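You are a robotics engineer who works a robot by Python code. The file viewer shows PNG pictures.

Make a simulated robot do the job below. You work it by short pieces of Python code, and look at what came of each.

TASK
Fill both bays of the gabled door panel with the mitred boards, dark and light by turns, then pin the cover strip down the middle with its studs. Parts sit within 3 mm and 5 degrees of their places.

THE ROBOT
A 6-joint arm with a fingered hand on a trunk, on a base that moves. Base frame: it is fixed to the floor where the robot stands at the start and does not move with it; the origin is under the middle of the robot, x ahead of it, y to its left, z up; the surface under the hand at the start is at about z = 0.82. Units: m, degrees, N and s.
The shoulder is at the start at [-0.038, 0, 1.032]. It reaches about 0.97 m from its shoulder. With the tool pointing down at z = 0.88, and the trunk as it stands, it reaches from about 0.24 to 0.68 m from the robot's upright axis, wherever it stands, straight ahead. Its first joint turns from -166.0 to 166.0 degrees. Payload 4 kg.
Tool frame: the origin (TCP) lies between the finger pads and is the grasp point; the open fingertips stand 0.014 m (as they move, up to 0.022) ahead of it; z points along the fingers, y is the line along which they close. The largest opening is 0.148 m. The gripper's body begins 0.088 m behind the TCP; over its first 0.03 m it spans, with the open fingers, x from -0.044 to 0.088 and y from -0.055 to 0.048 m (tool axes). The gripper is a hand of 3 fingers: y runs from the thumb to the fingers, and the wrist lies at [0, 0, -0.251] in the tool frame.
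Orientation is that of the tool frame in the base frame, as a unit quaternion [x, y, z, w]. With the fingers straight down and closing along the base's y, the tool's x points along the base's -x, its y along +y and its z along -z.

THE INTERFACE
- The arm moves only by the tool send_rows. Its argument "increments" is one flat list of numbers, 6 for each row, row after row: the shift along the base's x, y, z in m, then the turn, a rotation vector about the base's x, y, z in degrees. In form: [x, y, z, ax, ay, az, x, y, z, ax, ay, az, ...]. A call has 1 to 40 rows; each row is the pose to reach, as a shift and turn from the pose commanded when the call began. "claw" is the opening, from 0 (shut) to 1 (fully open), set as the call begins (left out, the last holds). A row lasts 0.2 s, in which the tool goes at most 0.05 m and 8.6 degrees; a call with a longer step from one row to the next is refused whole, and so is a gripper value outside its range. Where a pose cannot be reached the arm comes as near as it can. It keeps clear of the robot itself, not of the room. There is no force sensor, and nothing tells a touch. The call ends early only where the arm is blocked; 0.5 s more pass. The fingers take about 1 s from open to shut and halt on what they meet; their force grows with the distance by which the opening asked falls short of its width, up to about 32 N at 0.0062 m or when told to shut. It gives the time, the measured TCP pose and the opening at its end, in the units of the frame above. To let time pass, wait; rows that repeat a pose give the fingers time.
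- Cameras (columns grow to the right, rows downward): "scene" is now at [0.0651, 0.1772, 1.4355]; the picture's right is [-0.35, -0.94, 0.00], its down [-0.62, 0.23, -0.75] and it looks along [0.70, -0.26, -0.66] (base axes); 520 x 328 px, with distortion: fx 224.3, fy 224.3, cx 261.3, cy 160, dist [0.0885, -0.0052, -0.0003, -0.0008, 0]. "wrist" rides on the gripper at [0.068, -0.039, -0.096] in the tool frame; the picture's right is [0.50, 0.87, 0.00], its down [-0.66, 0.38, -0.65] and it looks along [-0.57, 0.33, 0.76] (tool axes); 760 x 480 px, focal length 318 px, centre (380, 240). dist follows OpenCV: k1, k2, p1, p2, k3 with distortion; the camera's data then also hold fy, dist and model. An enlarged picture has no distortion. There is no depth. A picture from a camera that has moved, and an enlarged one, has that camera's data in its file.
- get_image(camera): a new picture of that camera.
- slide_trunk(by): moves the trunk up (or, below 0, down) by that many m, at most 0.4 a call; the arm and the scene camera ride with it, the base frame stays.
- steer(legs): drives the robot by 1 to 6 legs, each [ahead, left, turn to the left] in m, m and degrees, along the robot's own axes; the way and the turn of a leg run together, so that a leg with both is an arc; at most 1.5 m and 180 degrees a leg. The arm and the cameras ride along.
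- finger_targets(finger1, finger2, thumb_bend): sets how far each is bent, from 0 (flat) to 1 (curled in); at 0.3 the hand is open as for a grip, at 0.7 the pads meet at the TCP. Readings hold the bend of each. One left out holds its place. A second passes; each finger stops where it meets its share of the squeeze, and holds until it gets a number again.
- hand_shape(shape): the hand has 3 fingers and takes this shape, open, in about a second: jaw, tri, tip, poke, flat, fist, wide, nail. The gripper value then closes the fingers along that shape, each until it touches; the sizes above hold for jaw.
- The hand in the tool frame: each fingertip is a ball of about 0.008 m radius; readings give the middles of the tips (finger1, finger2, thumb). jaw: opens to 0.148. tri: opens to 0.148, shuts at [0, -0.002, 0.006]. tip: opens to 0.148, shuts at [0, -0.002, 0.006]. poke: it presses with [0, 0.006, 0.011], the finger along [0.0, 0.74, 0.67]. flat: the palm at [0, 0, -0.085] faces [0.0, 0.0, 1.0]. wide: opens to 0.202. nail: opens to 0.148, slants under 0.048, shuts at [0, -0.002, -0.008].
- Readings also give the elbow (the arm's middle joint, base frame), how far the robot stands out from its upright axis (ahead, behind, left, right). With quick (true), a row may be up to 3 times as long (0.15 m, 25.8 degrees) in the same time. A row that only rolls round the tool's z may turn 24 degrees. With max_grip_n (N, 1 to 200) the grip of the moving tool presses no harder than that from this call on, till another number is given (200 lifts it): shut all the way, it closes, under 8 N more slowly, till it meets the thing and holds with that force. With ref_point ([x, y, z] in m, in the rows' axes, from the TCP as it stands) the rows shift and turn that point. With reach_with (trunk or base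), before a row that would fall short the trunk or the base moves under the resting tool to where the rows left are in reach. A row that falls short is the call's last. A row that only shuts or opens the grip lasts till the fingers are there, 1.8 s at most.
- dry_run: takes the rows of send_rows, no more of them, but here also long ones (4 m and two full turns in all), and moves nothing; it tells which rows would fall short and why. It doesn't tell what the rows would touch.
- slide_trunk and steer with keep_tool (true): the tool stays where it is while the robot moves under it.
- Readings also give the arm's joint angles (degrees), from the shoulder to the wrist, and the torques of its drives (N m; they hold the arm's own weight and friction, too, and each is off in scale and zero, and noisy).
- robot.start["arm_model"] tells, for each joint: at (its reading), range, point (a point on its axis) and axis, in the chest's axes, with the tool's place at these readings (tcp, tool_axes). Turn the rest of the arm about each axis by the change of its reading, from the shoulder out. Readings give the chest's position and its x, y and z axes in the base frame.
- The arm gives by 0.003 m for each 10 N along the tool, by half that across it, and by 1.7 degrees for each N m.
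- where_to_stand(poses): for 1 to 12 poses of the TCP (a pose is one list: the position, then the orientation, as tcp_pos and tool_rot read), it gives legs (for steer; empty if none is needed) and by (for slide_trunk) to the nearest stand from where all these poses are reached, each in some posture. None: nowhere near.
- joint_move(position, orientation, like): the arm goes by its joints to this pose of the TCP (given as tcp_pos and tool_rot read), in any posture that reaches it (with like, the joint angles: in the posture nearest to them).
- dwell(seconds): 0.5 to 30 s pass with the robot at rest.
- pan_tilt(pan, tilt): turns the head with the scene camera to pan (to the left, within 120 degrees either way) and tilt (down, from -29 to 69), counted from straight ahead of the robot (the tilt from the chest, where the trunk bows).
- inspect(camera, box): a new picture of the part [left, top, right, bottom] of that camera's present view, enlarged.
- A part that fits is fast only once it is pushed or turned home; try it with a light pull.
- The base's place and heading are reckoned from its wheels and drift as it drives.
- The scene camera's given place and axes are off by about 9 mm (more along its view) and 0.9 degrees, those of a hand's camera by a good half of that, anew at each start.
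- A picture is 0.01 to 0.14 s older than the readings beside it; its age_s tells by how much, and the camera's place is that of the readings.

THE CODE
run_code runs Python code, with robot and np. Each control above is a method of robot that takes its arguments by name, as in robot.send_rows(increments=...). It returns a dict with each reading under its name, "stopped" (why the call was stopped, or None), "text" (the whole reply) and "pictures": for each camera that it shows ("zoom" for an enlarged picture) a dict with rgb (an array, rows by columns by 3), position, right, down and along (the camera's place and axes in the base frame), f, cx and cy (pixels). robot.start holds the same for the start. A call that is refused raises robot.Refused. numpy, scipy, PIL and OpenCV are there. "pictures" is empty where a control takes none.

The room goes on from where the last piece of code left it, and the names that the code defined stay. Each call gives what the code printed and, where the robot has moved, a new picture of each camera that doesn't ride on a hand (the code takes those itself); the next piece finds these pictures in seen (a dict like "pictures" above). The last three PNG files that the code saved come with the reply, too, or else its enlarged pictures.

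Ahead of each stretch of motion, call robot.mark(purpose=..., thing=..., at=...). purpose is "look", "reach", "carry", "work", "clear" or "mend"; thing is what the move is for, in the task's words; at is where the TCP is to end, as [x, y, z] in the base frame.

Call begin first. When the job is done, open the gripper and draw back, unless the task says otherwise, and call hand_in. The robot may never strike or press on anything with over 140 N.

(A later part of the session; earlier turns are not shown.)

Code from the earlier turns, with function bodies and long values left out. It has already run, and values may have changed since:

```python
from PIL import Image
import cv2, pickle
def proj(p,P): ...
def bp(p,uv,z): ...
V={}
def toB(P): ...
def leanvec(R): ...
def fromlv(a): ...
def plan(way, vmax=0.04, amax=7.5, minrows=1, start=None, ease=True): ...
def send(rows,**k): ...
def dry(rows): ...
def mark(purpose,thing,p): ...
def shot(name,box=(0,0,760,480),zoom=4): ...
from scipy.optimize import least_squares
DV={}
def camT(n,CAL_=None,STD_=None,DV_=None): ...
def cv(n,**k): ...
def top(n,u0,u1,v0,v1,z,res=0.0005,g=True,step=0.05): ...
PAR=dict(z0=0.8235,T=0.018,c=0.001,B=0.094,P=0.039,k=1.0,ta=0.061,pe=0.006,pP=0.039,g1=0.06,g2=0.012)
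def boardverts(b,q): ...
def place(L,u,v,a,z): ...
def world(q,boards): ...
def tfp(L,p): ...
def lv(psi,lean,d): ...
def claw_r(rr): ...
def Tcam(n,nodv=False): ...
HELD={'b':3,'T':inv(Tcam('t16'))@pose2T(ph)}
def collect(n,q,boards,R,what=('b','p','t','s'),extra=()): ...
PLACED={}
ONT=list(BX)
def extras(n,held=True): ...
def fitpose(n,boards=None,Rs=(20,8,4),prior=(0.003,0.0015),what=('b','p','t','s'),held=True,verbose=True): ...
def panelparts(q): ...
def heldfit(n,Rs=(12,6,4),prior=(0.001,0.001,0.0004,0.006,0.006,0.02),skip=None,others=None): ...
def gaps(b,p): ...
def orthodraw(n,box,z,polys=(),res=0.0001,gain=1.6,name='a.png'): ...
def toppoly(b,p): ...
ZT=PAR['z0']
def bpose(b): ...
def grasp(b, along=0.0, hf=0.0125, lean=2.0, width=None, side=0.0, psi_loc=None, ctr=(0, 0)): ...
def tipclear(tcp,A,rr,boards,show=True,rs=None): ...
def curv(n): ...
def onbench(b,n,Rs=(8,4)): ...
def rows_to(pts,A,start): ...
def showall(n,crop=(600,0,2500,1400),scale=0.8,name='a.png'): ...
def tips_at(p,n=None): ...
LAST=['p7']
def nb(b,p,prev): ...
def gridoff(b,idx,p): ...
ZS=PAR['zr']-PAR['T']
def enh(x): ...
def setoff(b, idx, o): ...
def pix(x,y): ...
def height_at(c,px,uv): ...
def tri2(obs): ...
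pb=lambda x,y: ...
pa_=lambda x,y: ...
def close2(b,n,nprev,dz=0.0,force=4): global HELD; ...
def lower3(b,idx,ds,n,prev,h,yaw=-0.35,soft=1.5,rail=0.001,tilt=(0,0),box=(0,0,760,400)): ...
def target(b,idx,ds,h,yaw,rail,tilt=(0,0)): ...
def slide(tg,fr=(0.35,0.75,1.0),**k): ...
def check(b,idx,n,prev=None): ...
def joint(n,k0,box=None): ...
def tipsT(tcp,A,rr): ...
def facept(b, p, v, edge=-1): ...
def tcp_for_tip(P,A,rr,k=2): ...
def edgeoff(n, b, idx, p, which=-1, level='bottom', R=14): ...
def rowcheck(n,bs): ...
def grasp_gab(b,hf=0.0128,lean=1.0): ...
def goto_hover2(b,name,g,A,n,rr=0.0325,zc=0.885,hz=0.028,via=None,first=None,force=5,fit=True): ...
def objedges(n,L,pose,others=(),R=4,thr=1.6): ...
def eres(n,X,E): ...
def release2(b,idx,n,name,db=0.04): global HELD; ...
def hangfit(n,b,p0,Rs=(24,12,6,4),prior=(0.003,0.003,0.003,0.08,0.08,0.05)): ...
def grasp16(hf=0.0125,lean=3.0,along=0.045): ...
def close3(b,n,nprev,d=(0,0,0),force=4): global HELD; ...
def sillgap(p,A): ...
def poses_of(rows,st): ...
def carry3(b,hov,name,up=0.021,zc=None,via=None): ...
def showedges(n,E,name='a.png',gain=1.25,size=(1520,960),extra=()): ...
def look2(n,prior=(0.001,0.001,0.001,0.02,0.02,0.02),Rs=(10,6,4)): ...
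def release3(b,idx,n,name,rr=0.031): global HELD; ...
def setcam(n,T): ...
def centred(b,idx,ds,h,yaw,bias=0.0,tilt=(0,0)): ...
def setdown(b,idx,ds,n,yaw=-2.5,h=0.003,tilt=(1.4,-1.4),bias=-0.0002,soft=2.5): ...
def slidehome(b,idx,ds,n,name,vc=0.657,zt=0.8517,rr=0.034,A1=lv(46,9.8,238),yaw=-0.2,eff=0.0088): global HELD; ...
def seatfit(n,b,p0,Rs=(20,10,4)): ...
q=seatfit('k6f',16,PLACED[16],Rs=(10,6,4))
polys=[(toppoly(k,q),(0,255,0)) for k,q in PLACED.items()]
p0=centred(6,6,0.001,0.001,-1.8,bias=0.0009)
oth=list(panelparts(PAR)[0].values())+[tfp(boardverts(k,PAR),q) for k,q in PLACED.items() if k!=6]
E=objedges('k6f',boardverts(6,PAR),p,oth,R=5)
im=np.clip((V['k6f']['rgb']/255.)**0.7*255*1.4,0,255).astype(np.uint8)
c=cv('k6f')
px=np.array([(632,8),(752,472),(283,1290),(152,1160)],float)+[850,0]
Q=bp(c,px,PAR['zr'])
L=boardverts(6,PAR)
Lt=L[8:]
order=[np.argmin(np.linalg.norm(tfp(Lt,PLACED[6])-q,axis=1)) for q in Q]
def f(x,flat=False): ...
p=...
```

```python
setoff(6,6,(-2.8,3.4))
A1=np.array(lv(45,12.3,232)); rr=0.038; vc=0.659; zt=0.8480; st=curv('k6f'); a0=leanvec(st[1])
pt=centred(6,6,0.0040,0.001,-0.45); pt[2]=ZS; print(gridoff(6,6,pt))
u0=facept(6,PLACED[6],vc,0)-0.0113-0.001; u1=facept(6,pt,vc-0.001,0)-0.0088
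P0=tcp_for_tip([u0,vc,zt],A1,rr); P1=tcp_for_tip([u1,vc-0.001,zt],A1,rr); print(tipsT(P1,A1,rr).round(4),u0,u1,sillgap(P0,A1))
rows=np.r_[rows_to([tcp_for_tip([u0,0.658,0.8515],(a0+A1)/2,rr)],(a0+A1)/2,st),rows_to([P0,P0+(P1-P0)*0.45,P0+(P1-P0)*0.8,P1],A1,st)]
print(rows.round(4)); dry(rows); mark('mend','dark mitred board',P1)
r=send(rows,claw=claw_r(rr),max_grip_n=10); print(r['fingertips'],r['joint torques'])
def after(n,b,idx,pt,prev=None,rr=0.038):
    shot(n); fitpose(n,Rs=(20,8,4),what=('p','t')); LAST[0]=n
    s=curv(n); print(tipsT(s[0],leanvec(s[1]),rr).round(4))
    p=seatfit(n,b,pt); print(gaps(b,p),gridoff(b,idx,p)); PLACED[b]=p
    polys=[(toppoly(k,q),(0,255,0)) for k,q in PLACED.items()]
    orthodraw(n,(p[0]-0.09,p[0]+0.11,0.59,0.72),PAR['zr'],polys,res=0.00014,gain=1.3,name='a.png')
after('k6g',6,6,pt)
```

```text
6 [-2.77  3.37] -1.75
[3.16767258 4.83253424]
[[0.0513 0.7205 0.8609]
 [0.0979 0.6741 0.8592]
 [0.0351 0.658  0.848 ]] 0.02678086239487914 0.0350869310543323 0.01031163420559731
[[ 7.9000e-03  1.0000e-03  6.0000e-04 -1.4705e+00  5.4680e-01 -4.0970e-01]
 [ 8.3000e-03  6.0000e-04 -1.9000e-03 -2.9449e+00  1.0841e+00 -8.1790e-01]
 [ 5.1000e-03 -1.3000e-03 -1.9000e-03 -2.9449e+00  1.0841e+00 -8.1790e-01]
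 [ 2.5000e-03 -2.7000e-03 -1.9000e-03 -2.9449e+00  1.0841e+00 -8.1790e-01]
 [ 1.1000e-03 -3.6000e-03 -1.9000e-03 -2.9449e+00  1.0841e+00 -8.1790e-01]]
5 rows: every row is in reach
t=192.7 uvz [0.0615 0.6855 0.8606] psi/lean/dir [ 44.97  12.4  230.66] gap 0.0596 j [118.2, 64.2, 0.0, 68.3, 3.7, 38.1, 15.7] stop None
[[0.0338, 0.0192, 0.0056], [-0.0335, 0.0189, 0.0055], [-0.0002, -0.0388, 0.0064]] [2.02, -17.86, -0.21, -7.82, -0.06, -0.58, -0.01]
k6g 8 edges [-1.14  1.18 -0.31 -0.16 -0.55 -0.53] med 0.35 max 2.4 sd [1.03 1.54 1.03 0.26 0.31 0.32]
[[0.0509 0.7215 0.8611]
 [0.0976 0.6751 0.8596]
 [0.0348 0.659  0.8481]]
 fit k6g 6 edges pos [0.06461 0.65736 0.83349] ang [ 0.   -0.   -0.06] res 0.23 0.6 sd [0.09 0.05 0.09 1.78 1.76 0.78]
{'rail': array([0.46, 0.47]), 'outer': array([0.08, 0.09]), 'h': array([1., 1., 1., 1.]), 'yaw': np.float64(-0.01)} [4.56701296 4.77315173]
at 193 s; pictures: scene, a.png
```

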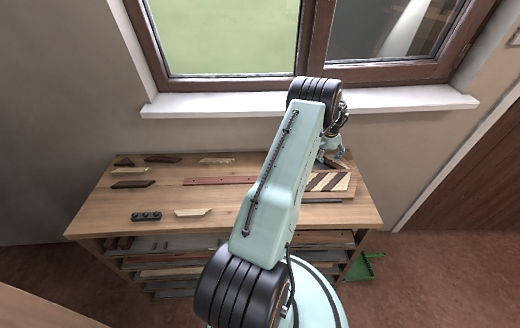

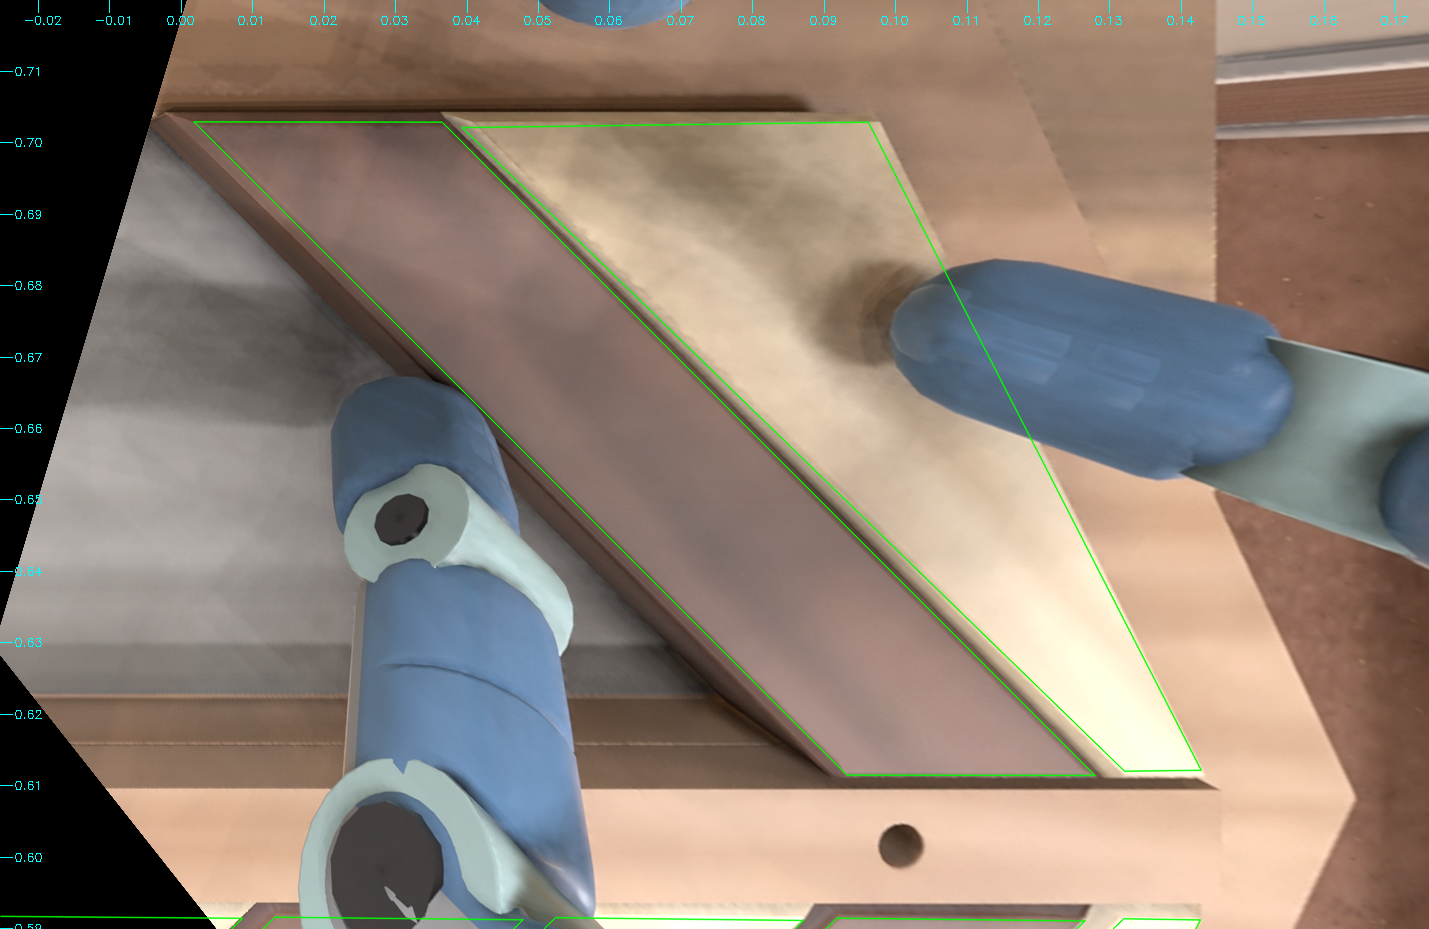

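```python
setoff(16,7,(4.8,5.0))
def go(way,purpose,name,at,first=None,vmax=0.04,amax=7.5,minsill=0.005,**k):
    st=curv(LAST[0]); rows=plan(way,vmax=vmax,amax=amax,start=st)
    if first is not None: rows=np.r_[[np.r_[toB(first),0,0,0]],rows]
    sg=[sillgap(*x) for x in poses_of(rows,st)]; print('sill',np.round(sg,3)); assert min(sg)>minsill
    dr=dry(rows); assert dr['text'].startswith('every'), dr['text']
    mark(purpose,name,at); return send(rows,**k)
def rakepose(b,lean,rr,hth=0.0092,gap=0.0085):
    p=bpose(b); psi=np.degrees(p[5])-45+90; y=np.array([np.cos(np.radians(psi)),np.sin(np.radians(psi)),0]); A=np.array(lv(psi,lean,psi+182))
    T=tipsT(np.zeros(3),A,rr); fm=(T[0]+T[1])/2; f=np.r_[p[:2],0]+y*(PAR['P']/np.sqrt(8)+gap); g=f-fm; g[2]=ZT+hth-T[2,2]; return g,A
g,A=rakepose(11,13.0,0.032); print(g,A,sillgap(g,A)); tipclear(g,A,0.032,ONT)
ax=-fromlv(A).apply([0,0,1]); hov=g+ax*0.027; print(hov,sillgap(hov,A))
st=curv(LAST[0]); p0=st[0]; a0=leanvec(st[1])
way=[(p0+[-0.006,-0.004,0.014],a0),(np.array([p0[0]-0.04,0.665,0.892]),a0+(A-a0)*0.12),(np.array([hov[0]+0.05,0.672,0.892]),a0+(A-a0)*0.92),(hov,A)]
go(way,'reach','light mitred board',g,first=[-0.003,-0.001,0.001],claw=claw_r(0.032),max_grip_n=5)
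n='k11a'; shot(n); fitpose(n,what=('b','p','t','s')); LAST[0]=n
p=onbench(11,n,Rs=(12,6,4)); print('board moved',((p-bpose(11))[:2]*1000).round(1),np.degrees(p[5]-bpose(11)[5]).round(2)); PAR.update(u11=p[0],v11=p[1],a11=p[5])
showall(n,crop=(0,0,3040,1920),scale=0.5)
z=robot.inspect(camera='scene',box=[150,60,290,200])['pictures']['zoom']; Image.fromarray(z['rgb']).save('b.png')
```

```text
16 [4.73 5.08] -0.06
[-0.43549706  0.70100005  0.84581571] [ 85.44105544  -0.5804131  -12.98703664] 0.007714706513852518
[('f1', np.float64(20.2), [(11, np.float64(1.2)), ('strip', np.float64(109.7))]), ('f2', np.float64(19.8), [(11, np.float64(1.1)), ('strip', np.float64(105.4))]), ('th', np.float64(9.2), [(11, np.float64(2.8)), ('strip', np.float64(60.3))])]
[-0.43576824  0.69493242  0.87212371] 0.007608766999070066
sill [0.011 0.013 0.025 0.026 0.026 0.027 0.027 0.028 0.028 0.028 0.027 0.027
 0.026 0.025 0.02  0.011 0.008]
17 rows: every row is in reach
t=196.8 uvz [-0.4343  0.6956  0.8711] psi/lean/dir [ 85.18  13.   266.64] gap 0.0477 j [73.9, 52.5, 0.0, 83.3, 1.5, 30.6, 21.5] stop None
k11a 13 edges [-1.06 -0.54 -0.77  0.05  0.3  -1.43] med 0.29 max 2.0 sd [0.88 1.19 0.98 0.21 0.18 0.17]
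 fit k11a 5 edges pos [-0.43596  0.6957   0.82358] ang [ 0.    0.   40.47] res 0.16 0.4 sd [0.1  0.06 1.05]
board moved [-0.  0.] 0.03
at 197 s; pictures: scene, a.png, b.png
```

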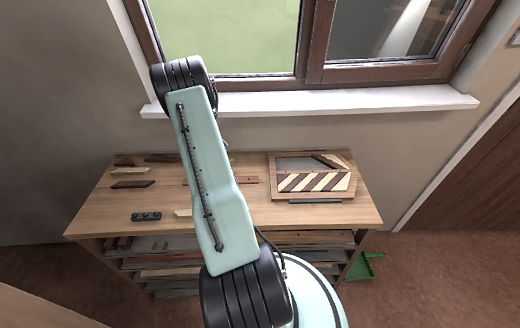

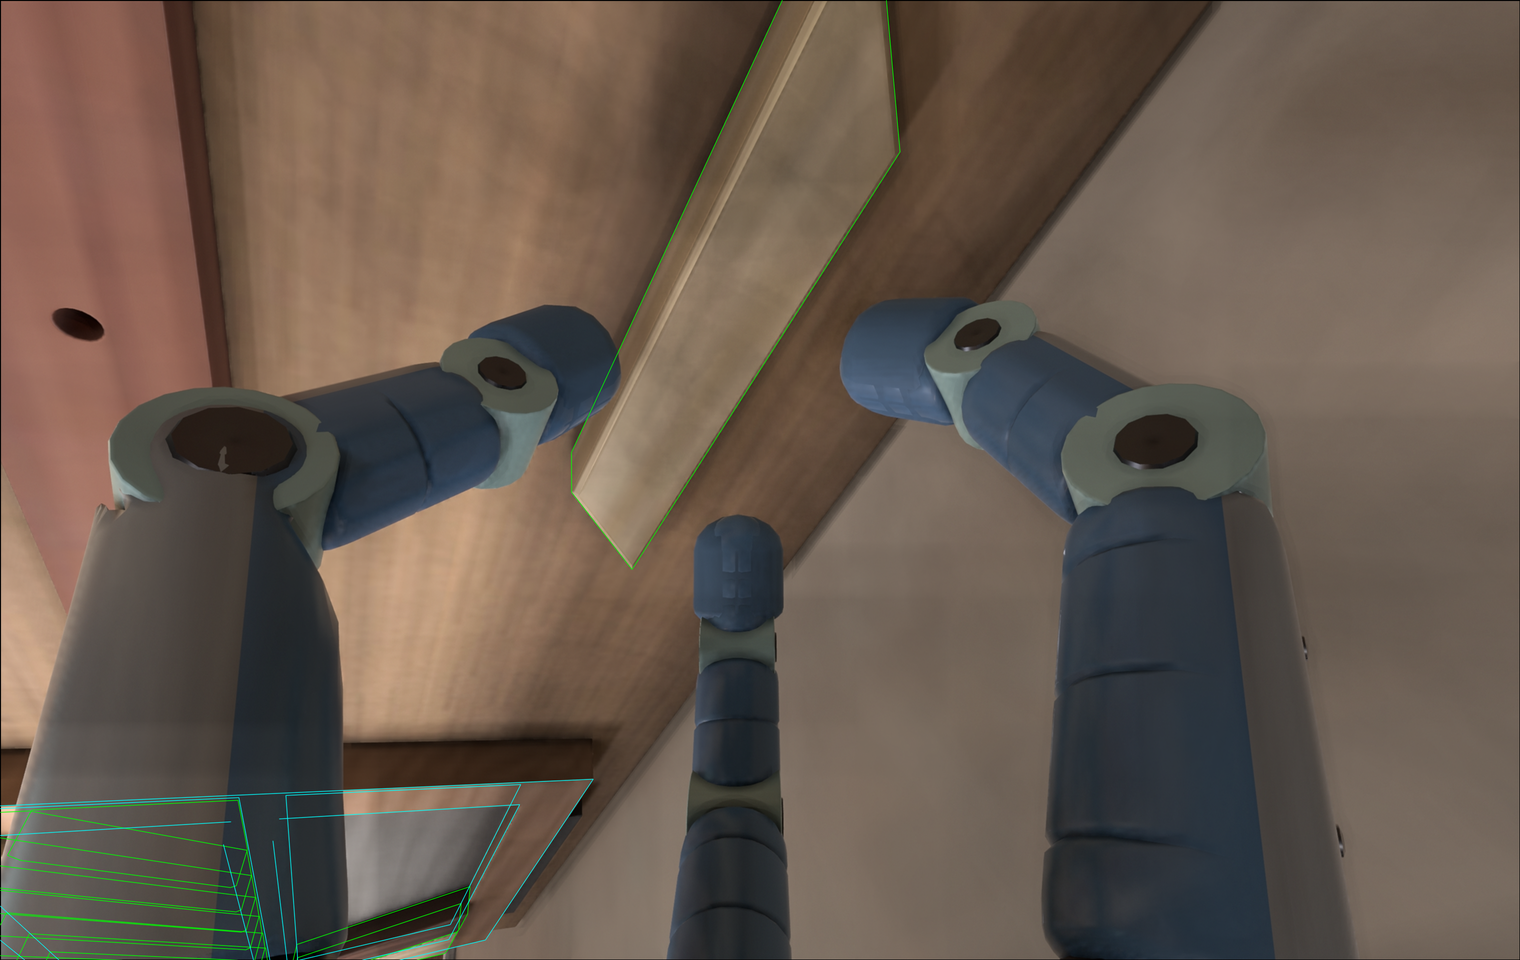

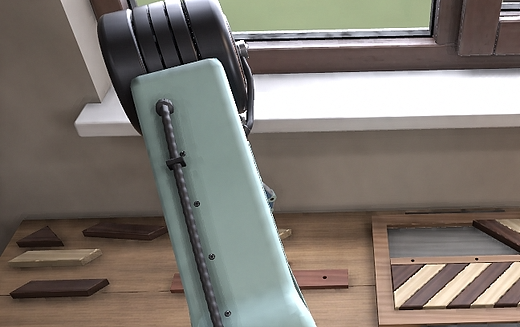

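```python
g,A=rakepose(11,13.0,0.032,hth=0.0095); st=curv('k11a'); psi=A[0]; y=np.array([np.cos(np.radians(psi)),np.sin(np.radians(psi)),0])
rows=list(rows_to([g+ax*0.016,g+ax*0.006,g+ax*0.001],A,st))
for f in (0.12,0.35,0.6,0.82,0.95,1.0):
    gi,Ai=rakepose(11,13.0-8.8*min(1,f*1.05),0.032,hth=0.0095,gap=0.0085-0.039*f); rows+=list(rows_to([gi],Ai,st))
rows=np.array(rows); ps=poses_of(rows,st); print(np.round([sillgap(*x) for x in ps],4)); print(np.round([tipsT(x[0],x[1],0.032)[:,2]-ZT for x in ps],4))
dry(rows); mark('work','light mitred board',gi); r=send(rows); print(r['fingertips'],r['joint torques'])
d=-0.0368*y; PAR.update(u11=PAR['u11']+d[0],v11=PAR['v11']+d[1])
n='k11b'; shot(n); fitpose(n,what=('p','t','s')); LAST[0]=n
p=onbench(11,n,Rs=(30,16,6,4)); print('board moved',((p-bpose(11))[:2]*1000).round(1),np.degrees(p[5]-bpose(11)[5]).round(2)); PAR.update(u11=p[0],v11=p[1],a11=p[5])
s=curv(n); tipclear(s[0],leanvec(s[1]),0.032,ONT)
showall(n,crop=(0,0,3040,1920),scale=0.5)
```

```text
[0.0075 0.0075 0.0077 0.0084 0.0099 0.0115 0.0129 0.0138 0.0156]
[[0.0361 0.0357 0.0251]
 [0.0264 0.0259 0.0153]
 [0.0215 0.021  0.0105]
 [0.0196 0.0192 0.0095]
 [0.0178 0.0175 0.0095]
 [0.0159 0.0156 0.0095]
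 [0.0141 0.0139 0.0095]
 [0.0131 0.013  0.0095]
 [0.0131 0.0129 0.0095]]
9 rows: every row is in reach
t=199.0 uvz [-0.4375  0.6618  0.8428] psi/lean/dir [ 85.71   4.28 264.96] gap 0.0486 j [73.6, 55.3, 0.0, 81.7, 5.8, 37.6, 17.6] stop None
[[0.0281, 0.0159, 0.006], [-0.0286, 0.0156, 0.0068], [-0.0003, -0.0313, 0.0059]] [1.72, -16.34, -0.27, -6.7, 0.02, 0.0, -0.04]
k11b 11 edges [ 2.74 -1.05  0.65  0.2   0.55 -0.96] med 0.52 max 1.8 sd [0.73 1.37 1.37 0.39 0.39 0.38]
 fit k11b 3 edges pos [-0.43421  0.66044  0.82358] ang [ 0.    0.   40.75] res 0.44 0.7 sd [0.12 0.07 1.14]
board moved [4.6 1.4] 0.28
[('f1', np.float64(15.4), [(11, np.float64(-4.6)), ('strip', np.float64(69.3))]), ('f2', np.float64(15.4), [(11, np.float64(-4.7)), ('strip', np.float64(65.2))]), ('th', np.float64(11.8), [(11, np.float64(9.0)), ('strip', np.float64(19.4))])]
at 199 s; pictures: scene, a.png
```

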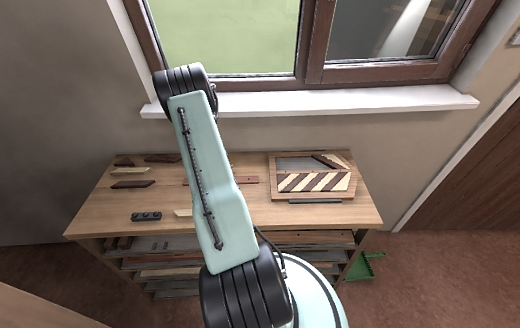

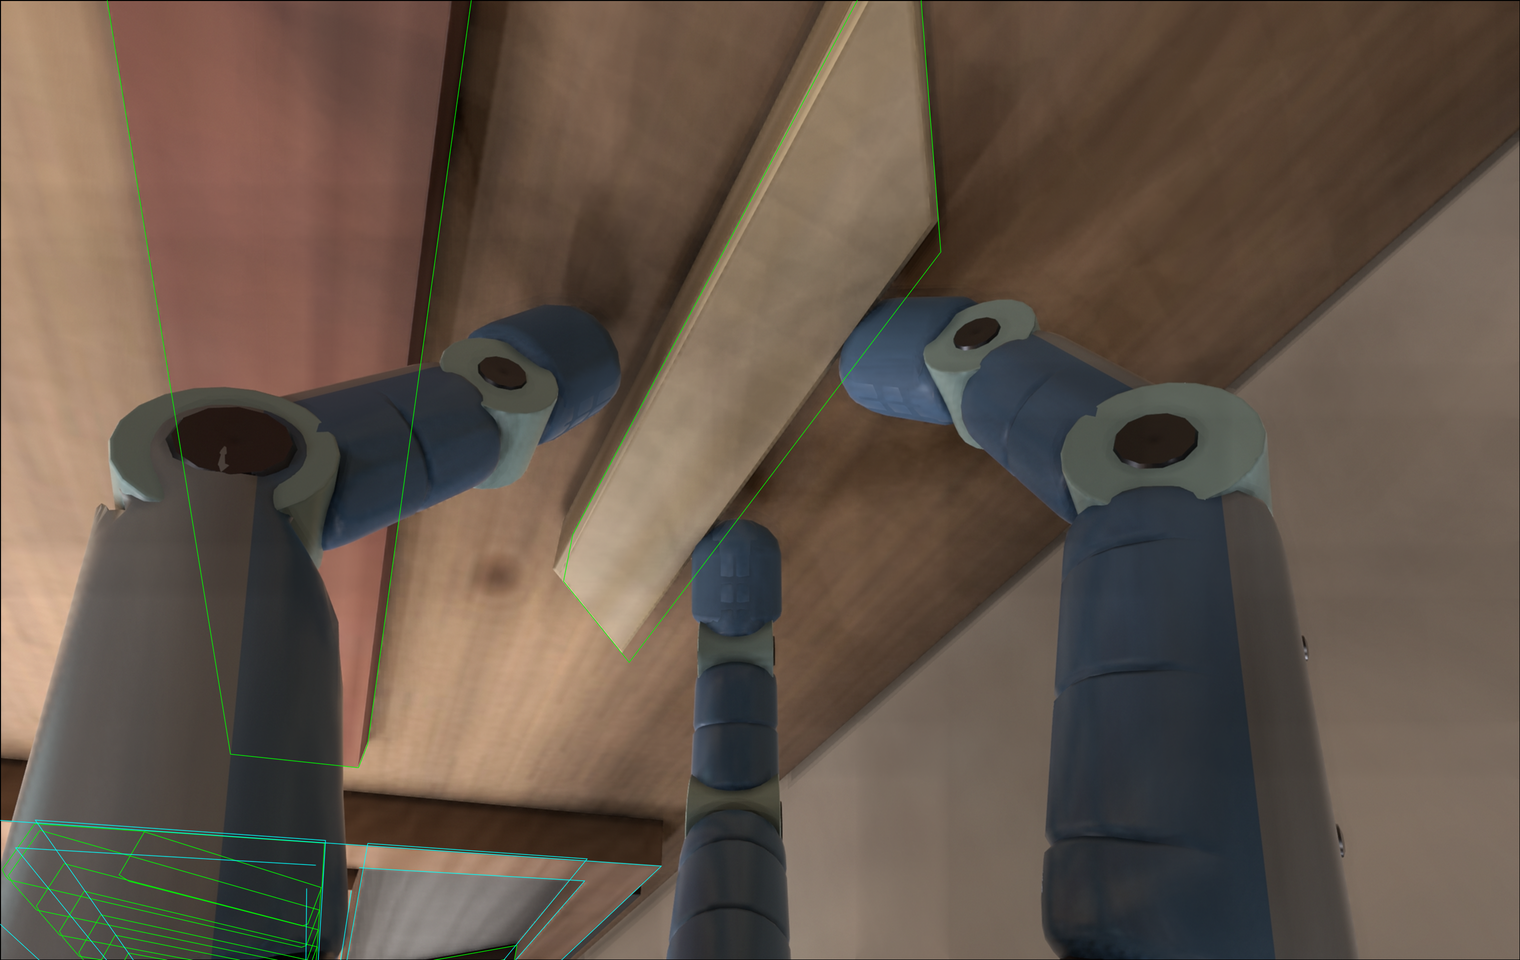

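```python
PAR['v11']-=0.0033; PAR['u11']-=0.003
p=onbench(11,n,Rs=(12,6,4)); PAR.update(u11=p[0],v11=p[1],a11=p[5])
s=curv(n); tc=tipclear(s[0],leanvec(s[1]),0.032,ONT)
g,A,rr=grasp(11,hf=0.0126,lean=4.0); print((g-s[0]).round(4),A,leanvec(s[1]))
showall(n,crop=(600,0,2400,1400),scale=0.5)
```

```text
fit k11b 5 edges pos [-0.43822  0.657    0.82358] ang [ 0.    0.   40.78] res 0.5 1.2 sd [0.11 0.05 0.94]
[('f1', np.float64(15.4), [(11, np.float64(-0.8)), ('strip', np.float64(69.3))]), ('f2', np.float64(15.4), [(11, np.float64(-1.0)), ('strip', np.float64(65.2))]), ('th', np.float64(11.8), [(11, np.float64(5.3)), ('strip', np.float64(19.4))])]
[ 0.0007  0.0018 -0.003 ] [85.78385832 -0.29407665 -3.98917522] [85.66323077 -0.37702038 -4.22337655]
at 199 s; pictures: a.png
```

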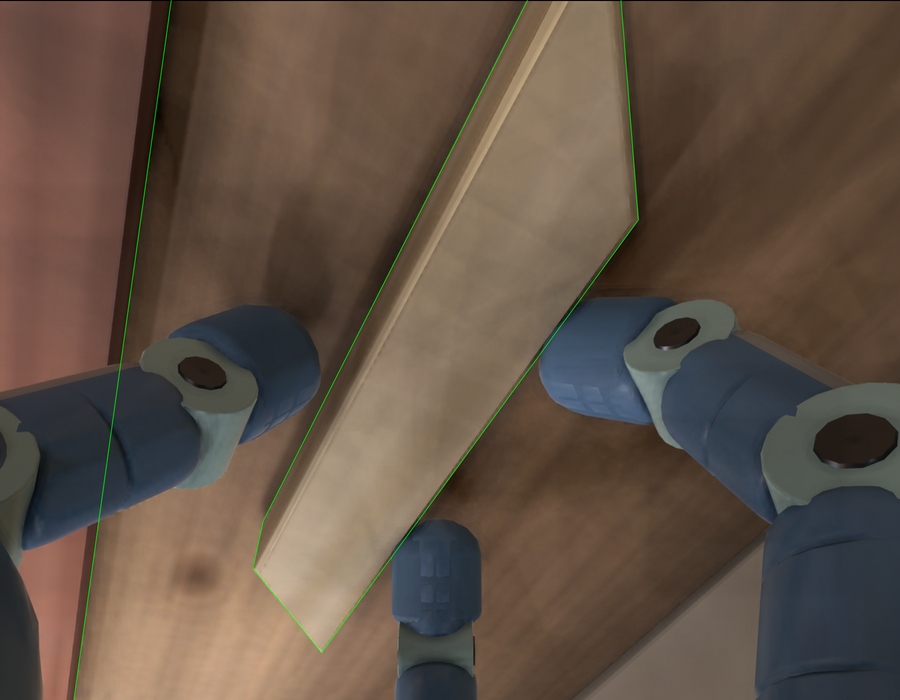

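```python
p=close3(11,'k11c','k11b',d=(0.0003,0.0015,-0.0027))
showall('k11c',crop=(600,0,2400,1400),scale=0.5)
```

```text
t=199.9 uvz [-0.4385  0.6633  0.8406] psi/lean/dir [ 85.71   4.28 264.96] gap 0.0365 j [73.6, 55.8, 0.0, 81.2, 5.8, 37.7, 17.6] stop None
[[0.0214, 0.0135, 0.0056], [-0.0197, 0.0121, 0.0055], [0.0005, -0.0284, 0.0056]] [1.62, -16.61, -0.36, -6.19, 0.04, -0.25, 0.0]
t=200.3 uvz [-0.4385  0.6632  0.8404] psi/lean/dir [ 85.71   4.28 264.96] gap 0.0357 j [73.6, 55.8, 0.0, 81.2, 5.8, 37.6, 17.6] stop None
[[0.0198, 0.0132, 0.0049], [-0.0191, 0.0128, 0.0056], [0.0006, -0.027, 0.0062]] [1.62, -16.96, -0.12, -6.37, 0.06, -0.07, -0.01]
k11c 3 edges [-0.03 -1.52  1.55 -0.04 -0.44 -0.27] med 0.35 max 1.3 sd [1.37 1.13 1.23 0.47 0.68 0.61]
 fit k11c 5 edges pos [-0.43822  0.657    0.82427] ang [ 1.89 -0.18 40.3 ] res 0.3 0.6 sd [ 0.16  0.07  0.24 11.18  3.48  1.37]
tips above bottom [np.float64(0.0127), np.float64(0.012), np.float64(0.0085)] piece in tool [-0.0006 -0.0074  0.0161]
at 200 s; pictures: scene, a.png
```

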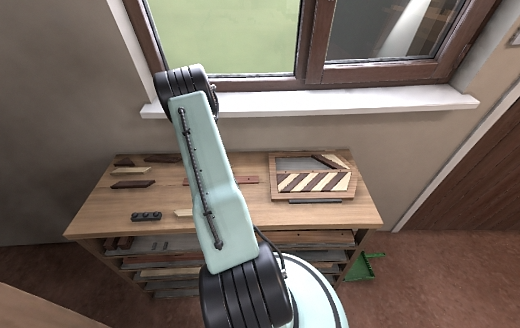

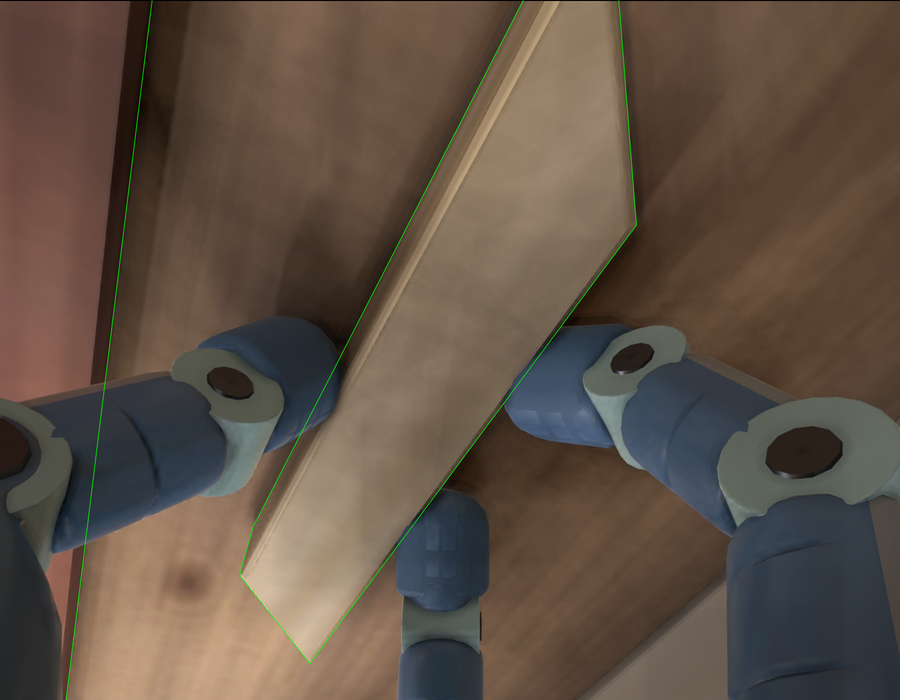

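```python
hov=centred(11,5,-0.031,0.025,-2.5,tilt=(1.3,-1.3)); print(gaps(11,hov),nb(11,hov,6))
carry3(11,hov,'light mitred board',up=0.022)
p=look2('k11d',prior=(0.002,0.002,0.001,0.03,0.03,0.03),Rs=(20,10,4)); print(gridoff(11,5,p),tips_at(p).round(4))
showall('k11d',crop=(0,0,3040,1920),scale=0.5)
```

```text
{'rail': array([1.52, 3.21]), 'outer': array([1.53, 3.22]), 'h': array([24.6, 25.6, 25.4, 24.4]), 'yaw': np.float64(-2.5)} [38.18 29.56]
sill 0.0094 0.0099 [-0.0052  0.6622  0.8741] [47.79 -2.92 -2.98]
15 rows: every row is in reach
t=203.8 uvz [-0.0038  0.6645  0.8732] psi/lean/dir [ 48.11   4.24 232.18] gap 0.0353 j [114.4, 60.3, 0.0, 72.9, 5.6, 45.1, 15.0] stop None
[[0.0202, 0.0119, 0.0052], [-0.0197, 0.0119, 0.0058], [-0.0004, -0.0283, 0.0056]] [1.85, -17.35, -0.31, -7.33, -0.02, -0.22, -0.01]
k11d 11 edges [ 2.6   4.07  4.06 -0.76 -0.72 -0.26] med 0.6 max 2.4 sd [1.13 0.87 0.74 0.22 0.51 0.42]
 fit k11d 5 edges pos [-0.00794  0.65824  0.85641] ang [ 3.12 -2.    2.75] res 0.1 0.2 sd [ 0.14  0.11  0.28 10.28  6.06  1.39]
  moved in hand [-0.32 -0.18 -0.25] [ 1.1  -0.98  0.01]
{'rail': array([2.71, 4.59]), 'outer': array([0.75, 2.62]), 'h': array([22.5, 24. , 25.4, 23.9]), 'yaw': np.float64(-2.82)}
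[-34.05873288 -23.97240893] [[-0.0107  0.6859  0.8693]
 [ 0.019   0.6593  0.8683]
 [-0.0222  0.6423  0.8655]]
at 204 s; pictures: scene, a.png
```

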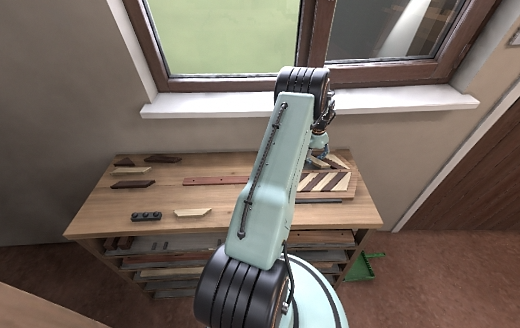

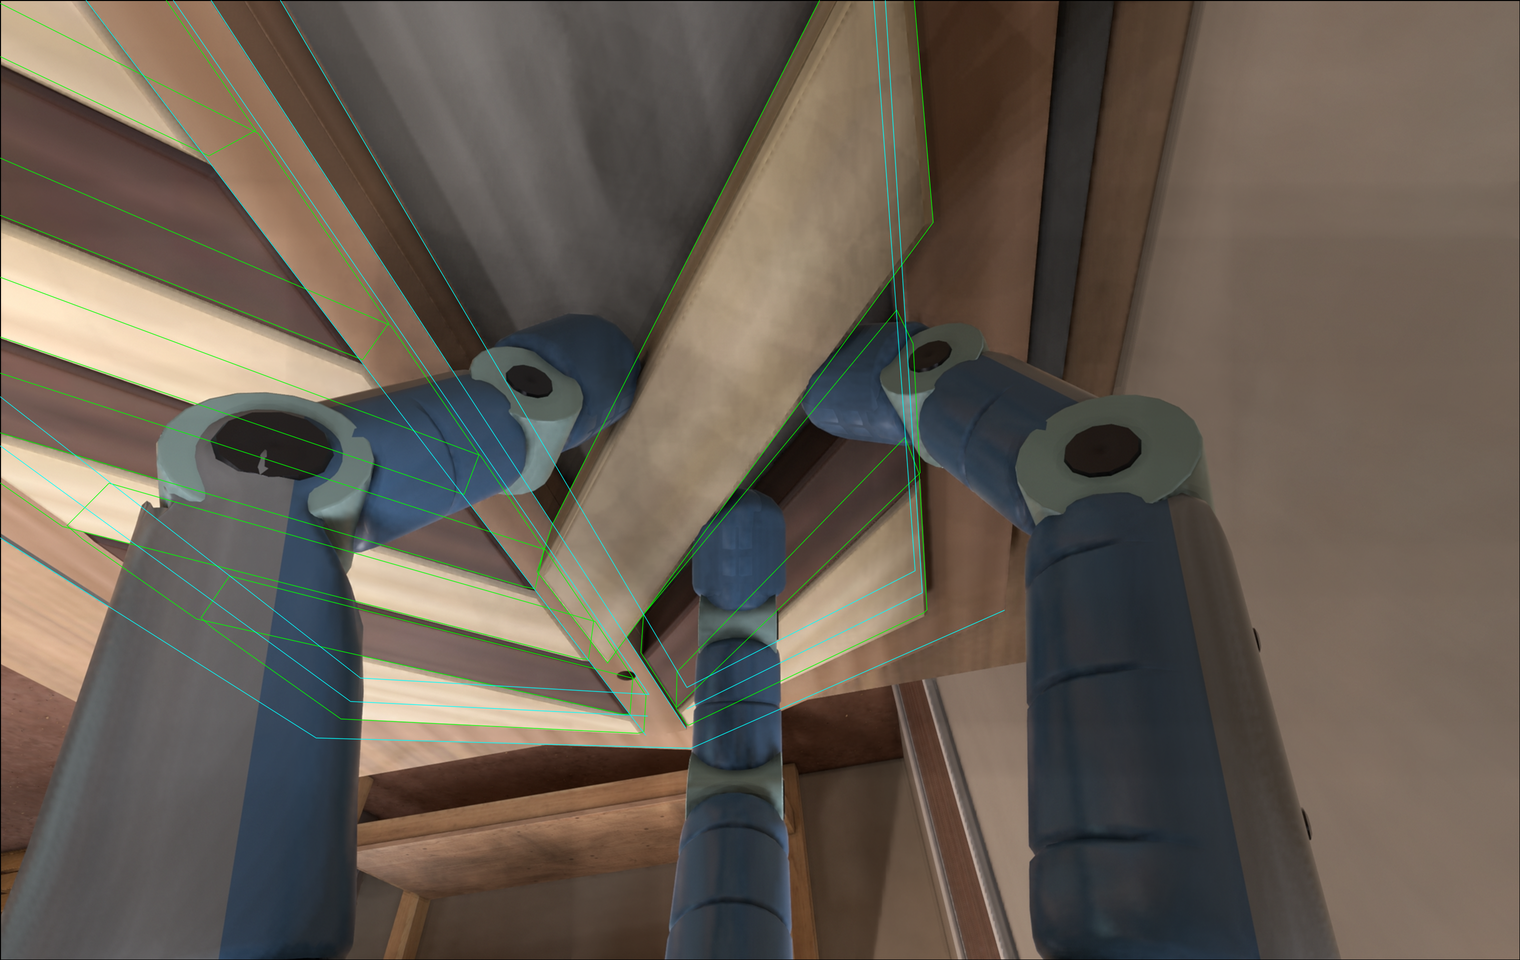

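```python
n='k11d'; DV[n]=np.zeros(6); e=fitpose(n,Rs=(12,6,4),what=('p','t'))
O,_=world(PAR,ONT)
for x in e:
    print(x[1],x[2],x[5],round(x[6],1),eres(n,O[x[1]],[(x[2],x[3],x[4],x[5])]).round(1))
showedges(n,e)
```

```text
k11d 10 edges [ 1.65 -0.19  0.48 -0.23 -2.1  -1.37] med 0.43 max 2.4 sd [1.13 0.9  0.73 0.21 0.46 0.38]
pedges 2 19 11.8 [-1.1 -0.8]
pedges 14 9 6.0 [0.5 0.6]
pedges 26 89 10.7 [-0.2 -0.3]
pedges 28 240 41.1 [-0.  -0.2]
pedges 30 175 31.1 [ 0.5 -0.1]
pedges 32 38 29.1 [0. 0.]
pedges 34 142 26.9 [0.4 0.5]
pedges 38 155 47.9 [-0.2  0.9]
pedges 40 88 7.2 [-0.1 -0.5]
tedges 4 196 38.7 [-5.6 -5.8]
at 204 s; pictures: a.png
```

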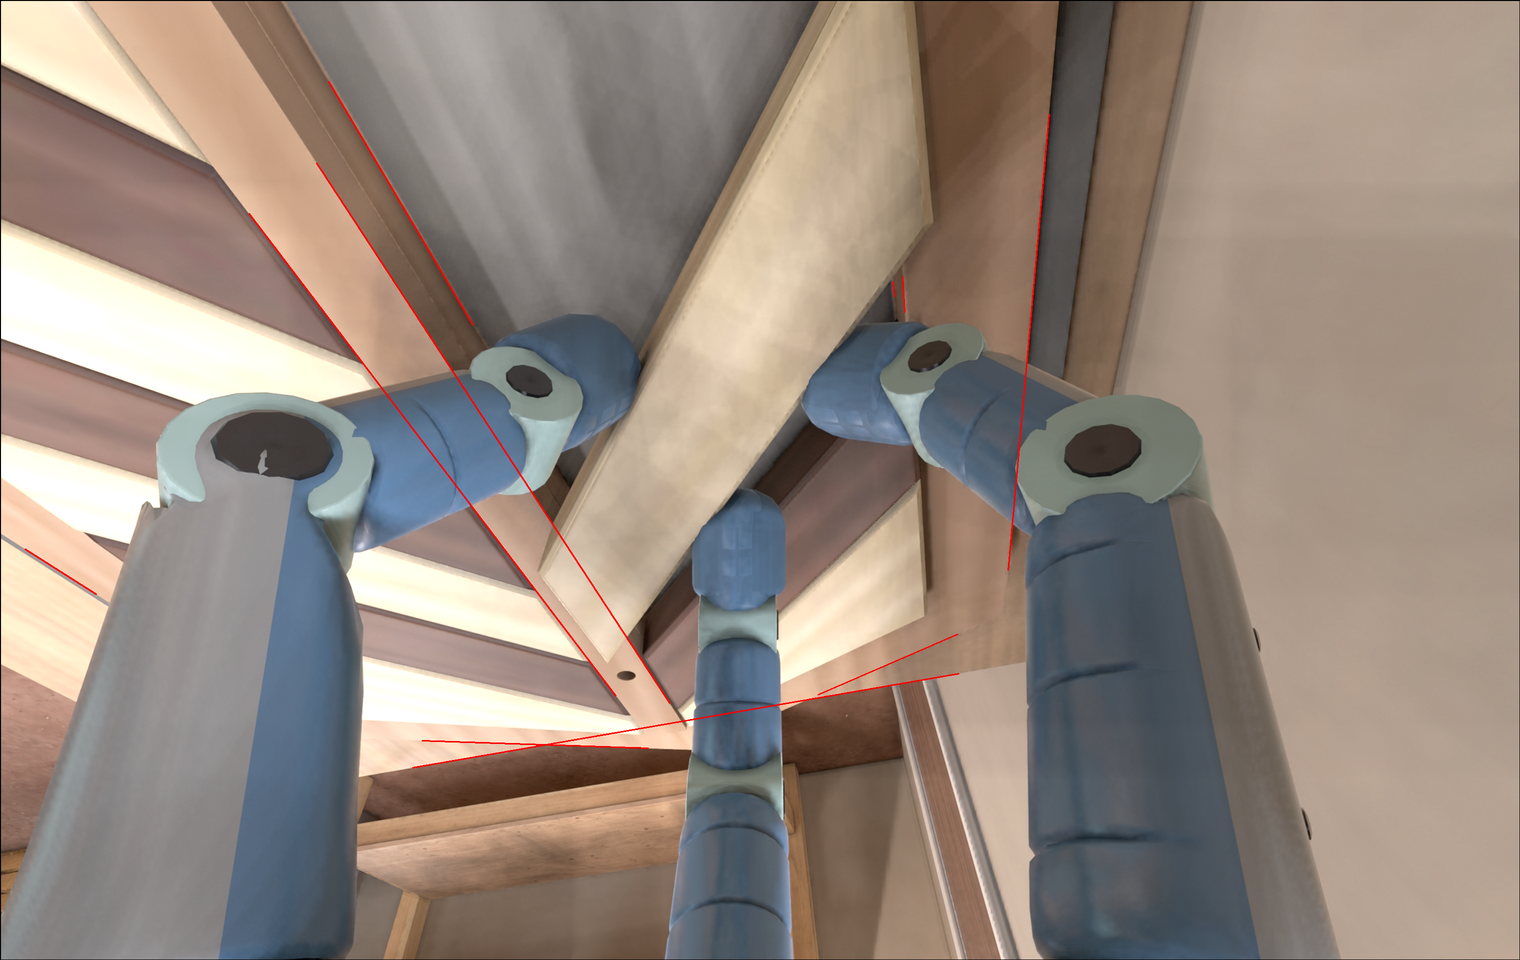

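```python
def findhole(n,P,r=0.00315,win=0.0062,res=0.00008,tol=0.18):
    c=cv(n); uv,zc=proj(c,np.array([P])); H,W=V[n]['rgb'].shape[:2]
    if zc[0]<0.03 or not(40<uv[0,0]<W-40 and 40<uv[0,1]<H-40): return None
    o=top(n,P[0]-win,P[0]+win,P[1]-win,P[1]+win,P[2],res,False).astype(float); g=cv2.GaussianBlur(o.sum(2),(0,0),1.5)
    yy,xx=np.mgrid[:g.shape[0],:g.shape[1]]; hi=np.percentile(g,75); lo=np.percentile(g,12)
    if hi-lo<50: return None
    m=(g<0.55*hi+0.45*lo).astype(np.uint8); k,lab,stt,cen=cv2.connectedComponentsWithStats(m)
    if k<2: return None
    i=1+np.argmin(np.abs(stt[1:,4]*res*res/(np.pi*r*r)-1)); cs,_=cv2.findContours((lab==i).astype(np.uint8),cv2.RETR_EXTERNAL,cv2.CHAIN_APPROX_NONE); pts=cv2.convexHull(cs[0]); M=cv2.moments(pts)
    if M['m00']<1 or abs(M['m00']*res*res/(np.pi*r*r)-1)>tol or len(cs[0])<20: return None
    (ex,ey),(a,b),_=cv2.fitEllipse(cs[0])
    if max(a,b)/min(a,b)>1.2: return None
    Q=np.array([P[0]-win+(M['m10']/M['m00']+.5)*res,P[1]+win-(M['m01']/M['m00']+.5)*res,P[2]]); return proj(c,Q[None])[0][0],Q,np.sqrt(M['m00']/np.pi)*res
def railholes(): return place(np.array([(-PAR['hs'],0,PAR['zr']),(0,0,PAR['zr']),(PAR['hs'],0,PAR['zr'])]),PAR['pu'],PAR['pv'],PAR['pa'],0)
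def fitpanel(n,Rs=(14,7,4),prior=(0.002,0.001),holes=True,verbose=True,what=('p',),skip=()):
    O,_=world(PAR,ONT); v=V[n]
    for R in Rs:
        E=[e for e in collect(n,PAR,ONT,R,what,extras(n,True)) if (e[1],e[2]) not in skip]; HO=[]
        if holes and R<10:
            for P in railholes():
                h=findhole(n,P)
                if h: HO.append((P,h[0]))
        A_=np.array([O[e[1]][e[2]] for e in E]); B_=np.array([O[e[1]][e[3]] for e in E]); pts=np.array([e[4] for e in E]); w=np.array([min(1,np.sqrt(e[5]/25)) for e in E])
        def f(x):
            p,Rm=camT(n,DV_={n:x}); l=np.cross((A_-p)@Rm,(B_-p)@Rm); l/=np.linalg.norm(l[:,:2],axis=1)[:,None]
            e=((l[:,None,0]*(pts[...,0]-v['cx'])+l[:,None,1]*(pts[...,1]-v['cy'])+l[:,None,2]*v['f'])*w[:,None]).ravel()
            for P,px in HO:
                Y=(P-p)@Rm; e=np.r_[e,(Y[:2]/Y[2]*v['f']+[v['cx'],v['cy']]-px)*1.2]
            sc=max(1,R/6)
            return np.r_[np.sign(e)*sc*np.sqrt(np.log1p((e/sc)**2/2)*2),x[:3]/prior[0],x[3:]/prior[1]]
        s=least_squares(f,DV.get(n,np.zeros(6)),x_scale=0.001); DV[n]=s.x
    sdv=np.sqrt(np.diag(np.linalg.inv(s.jac.T@s.jac)))
    if verbose: print(n,len(E),'edges',len(HO),'holes',(s.x*1000).round(2),'med',np.median(np.abs(s.fun[:-6])).round(2),'max',np.abs(s.fun[:-6]).max().round(1),'holeres',s.fun[2*len(E):-6].round(1),'sd',(sdv*1000).round(2))
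    return E
for n in ('k6e','k6f','k6g','k11d'):
    T0=Tcam(n); fitpanel(n); print(((Tcam(n)-T0)[:3,3]*1000).round(2))
p=heldfit('k11d',Rs=(6,4),prior=(0.002,0.002,0.001,0.03,0.03,0.03)); print(gaps(11,p),gridoff(11,5,p))
q=seatfit('k6g',6,PLACED[6],Rs=(6,4)); print(gridoff(6,6,q)); PLACED[6]=q
showall('k11d',crop=(0,0,3040,1920),scale=0.5)
```

```text
k6e 8 edges 2 holes [ 2.17 -0.61  1.13 -1.31  0.49 -0.41] med 0.38 max 1.0 holeres [-0.6  0.4  0.4  1. ] sd [0.59 0.66 0.62 0.09 0.11 0.07]
[0.49 0.03 0.02]
k6f 7 edges 1 holes [ 1.5  -0.49 -1.5  -0.54 -0.55 -0.51] med 0.39 max 1.2 holeres [0.2 0.8] sd [0.84 1.22 0.85 0.19 0.23 0.21]
[0.68 0.09 0.04]
k6g 6 edges 1 holes [ 0.19 -0.84 -0.53  0.25 -0.14 -0.11] med 0.4 max 1.2 holeres [0.4 1. ] sd [0.89 1.49 0.97 0.25 0.24 0.21]
[0.68 0.24 0.08]
k11d 9 edges 1 holes [ 2.49 -0.82  0.56 -0.07 -1.7  -1.02] med 0.46 max 1.7 holeres [0.  0.6] sd [0.93 0.85 0.65 0.17 0.34 0.27]
[0.55 0.05 0.03]
 fit k11d 5 edges pos [-0.00918  0.6585   0.85642] ang [ 2.91 -2.02  2.72] res 0.06 0.1 sd [ 0.14  0.11  0.28 10.31  6.05  1.39]
  moved in hand [-0.02  0.02  0.04] [ 0.13 -0.08  0.01]
{'rail': array([2.95, 4.81]), 'outer': array([0.46, 2.32]), 'h': array([22.7, 24.2, 25.2, 23.8]), 'yaw': np.float64(-2.79)} [-34.93358115 -24.97489905]
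 fit k6g 6 edges pos [0.06502 0.65741 0.83348] ang [ 0.02  0.03 -0.11] res 0.21 0.5 sd [0.09 0.05 0.09 1.78 1.75 0.82]
[5.1233289  5.15758795]
at 204 s; pictures: a.png
```

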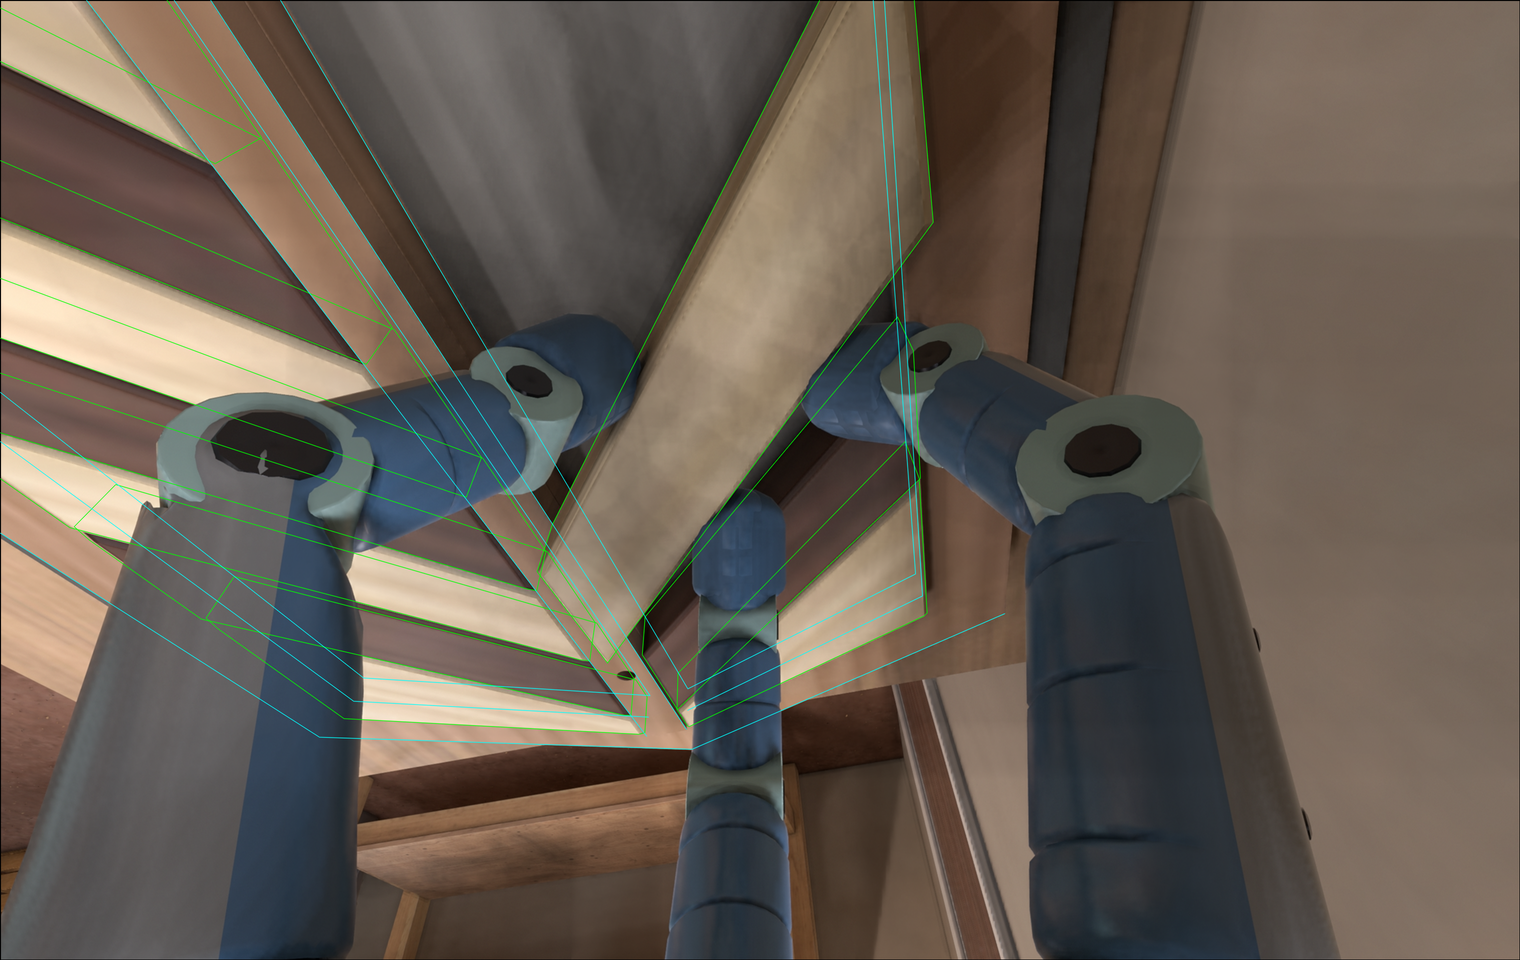

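```python
def look2(n,prior=(0.001,0.001,0.001,0.02,0.02,0.02),Rs=(10,6,4)):
    shot(n); fitpanel(n,Rs=(20,8,5,4)); p=heldfit(n,Rs=Rs,prior=prior); LAST[0]=n; print(gaps(HELD['b'],p)); return p
def after(n,b,idx,pt,prev=None,rr=0.038):
    shot(n); fitpanel(n,Rs=(20,8,5,4)); LAST[0]=n
    s=curv(n); print(tipsT(s[0],leanvec(s[1]),rr).round(4))
    p=seatfit(n,b,pt); print(gaps(b,p),gridoff(b,idx,p)); PLACED[b]=p
    polys=[(toppoly(k,q),(0,255,0)) for k,q in PLACED.items()]
    orthodraw(n,(p[0]-0.09,p[0]+0.11,0.59,0.72),PAR['zr'],polys,res=0.00014,gain=1.3,name='a.png')
setoff(16,7,(5.1,5.3))
p=setdown(11,5,-0.031,'k11e',yaw=-2.5,h=0.0035,tilt=(1.8,-1.5),bias=-0.0001)
showall('k11e',crop=(0,0,3040,1920),scale=0.45)
```

```text
16 [5.03 5.38] -0.06
{'rail': array([1.43, 3.12]), 'outer': array([1.63, 3.31]), 'h': array([2.8, 3.9, 4.2, 3.1]), 'yaw': np.float64(-2.5)} (np.float64(-0.001119774684422537), array([-0.0041, -0.0036, -0.0016]))
sill 0.0083
  cmd [  0.52  -1.04 -20.61] [-1.1   0.53 -0.3 ]
t=205.2 uvz [-0.0031  0.6615  0.8522] psi/lean/dir [ 47.54   3.13 221.92] gap 0.0363 j [114.3, 62.9, 0.0, 71.2, 5.2, 45.4, 15.7] stop None
[[0.0197, 0.012, 0.0042], [-0.0195, 0.0129, 0.0043], [-0.0004, -0.0283, 0.0056]] [1.61, -17.63, -0.41, -7.06, 0.03, -0.16, 0.01]
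k11e 9 edges 1 holes [ 0.67 -0.95  0.23  0.24 -1.32  0.28] med 0.38 max 1.2 holeres [0.1 0.9] sd [0.81 0.83 0.6  0.16 0.34 0.28]
 fit k11e 5 edges pos [-0.00826  0.65628  0.83595] ang [ 1.38 -2.07  2.01] res 0.48 1.9 sd [ 0.16  0.13  0.3  12.13  7.06  1.56]
  moved in hand [0.36 0.19 0.2 ] [-0.25 -0.39 -0.24]
{'rail': array([0.32, 1.72]), 'outer': array([2.29, 3.69]), 'h': array([3.5, 4.9, 3.5, 2.1]), 'yaw': np.float64(-2.08)}
[-34.84339913 -27.5548731 ] [[-0.0106  0.6837  0.8488]
 [ 0.0189  0.658   0.8489]
 [-0.0229  0.6405  0.8454]]
at 205 s; pictures: scene, a.png
```

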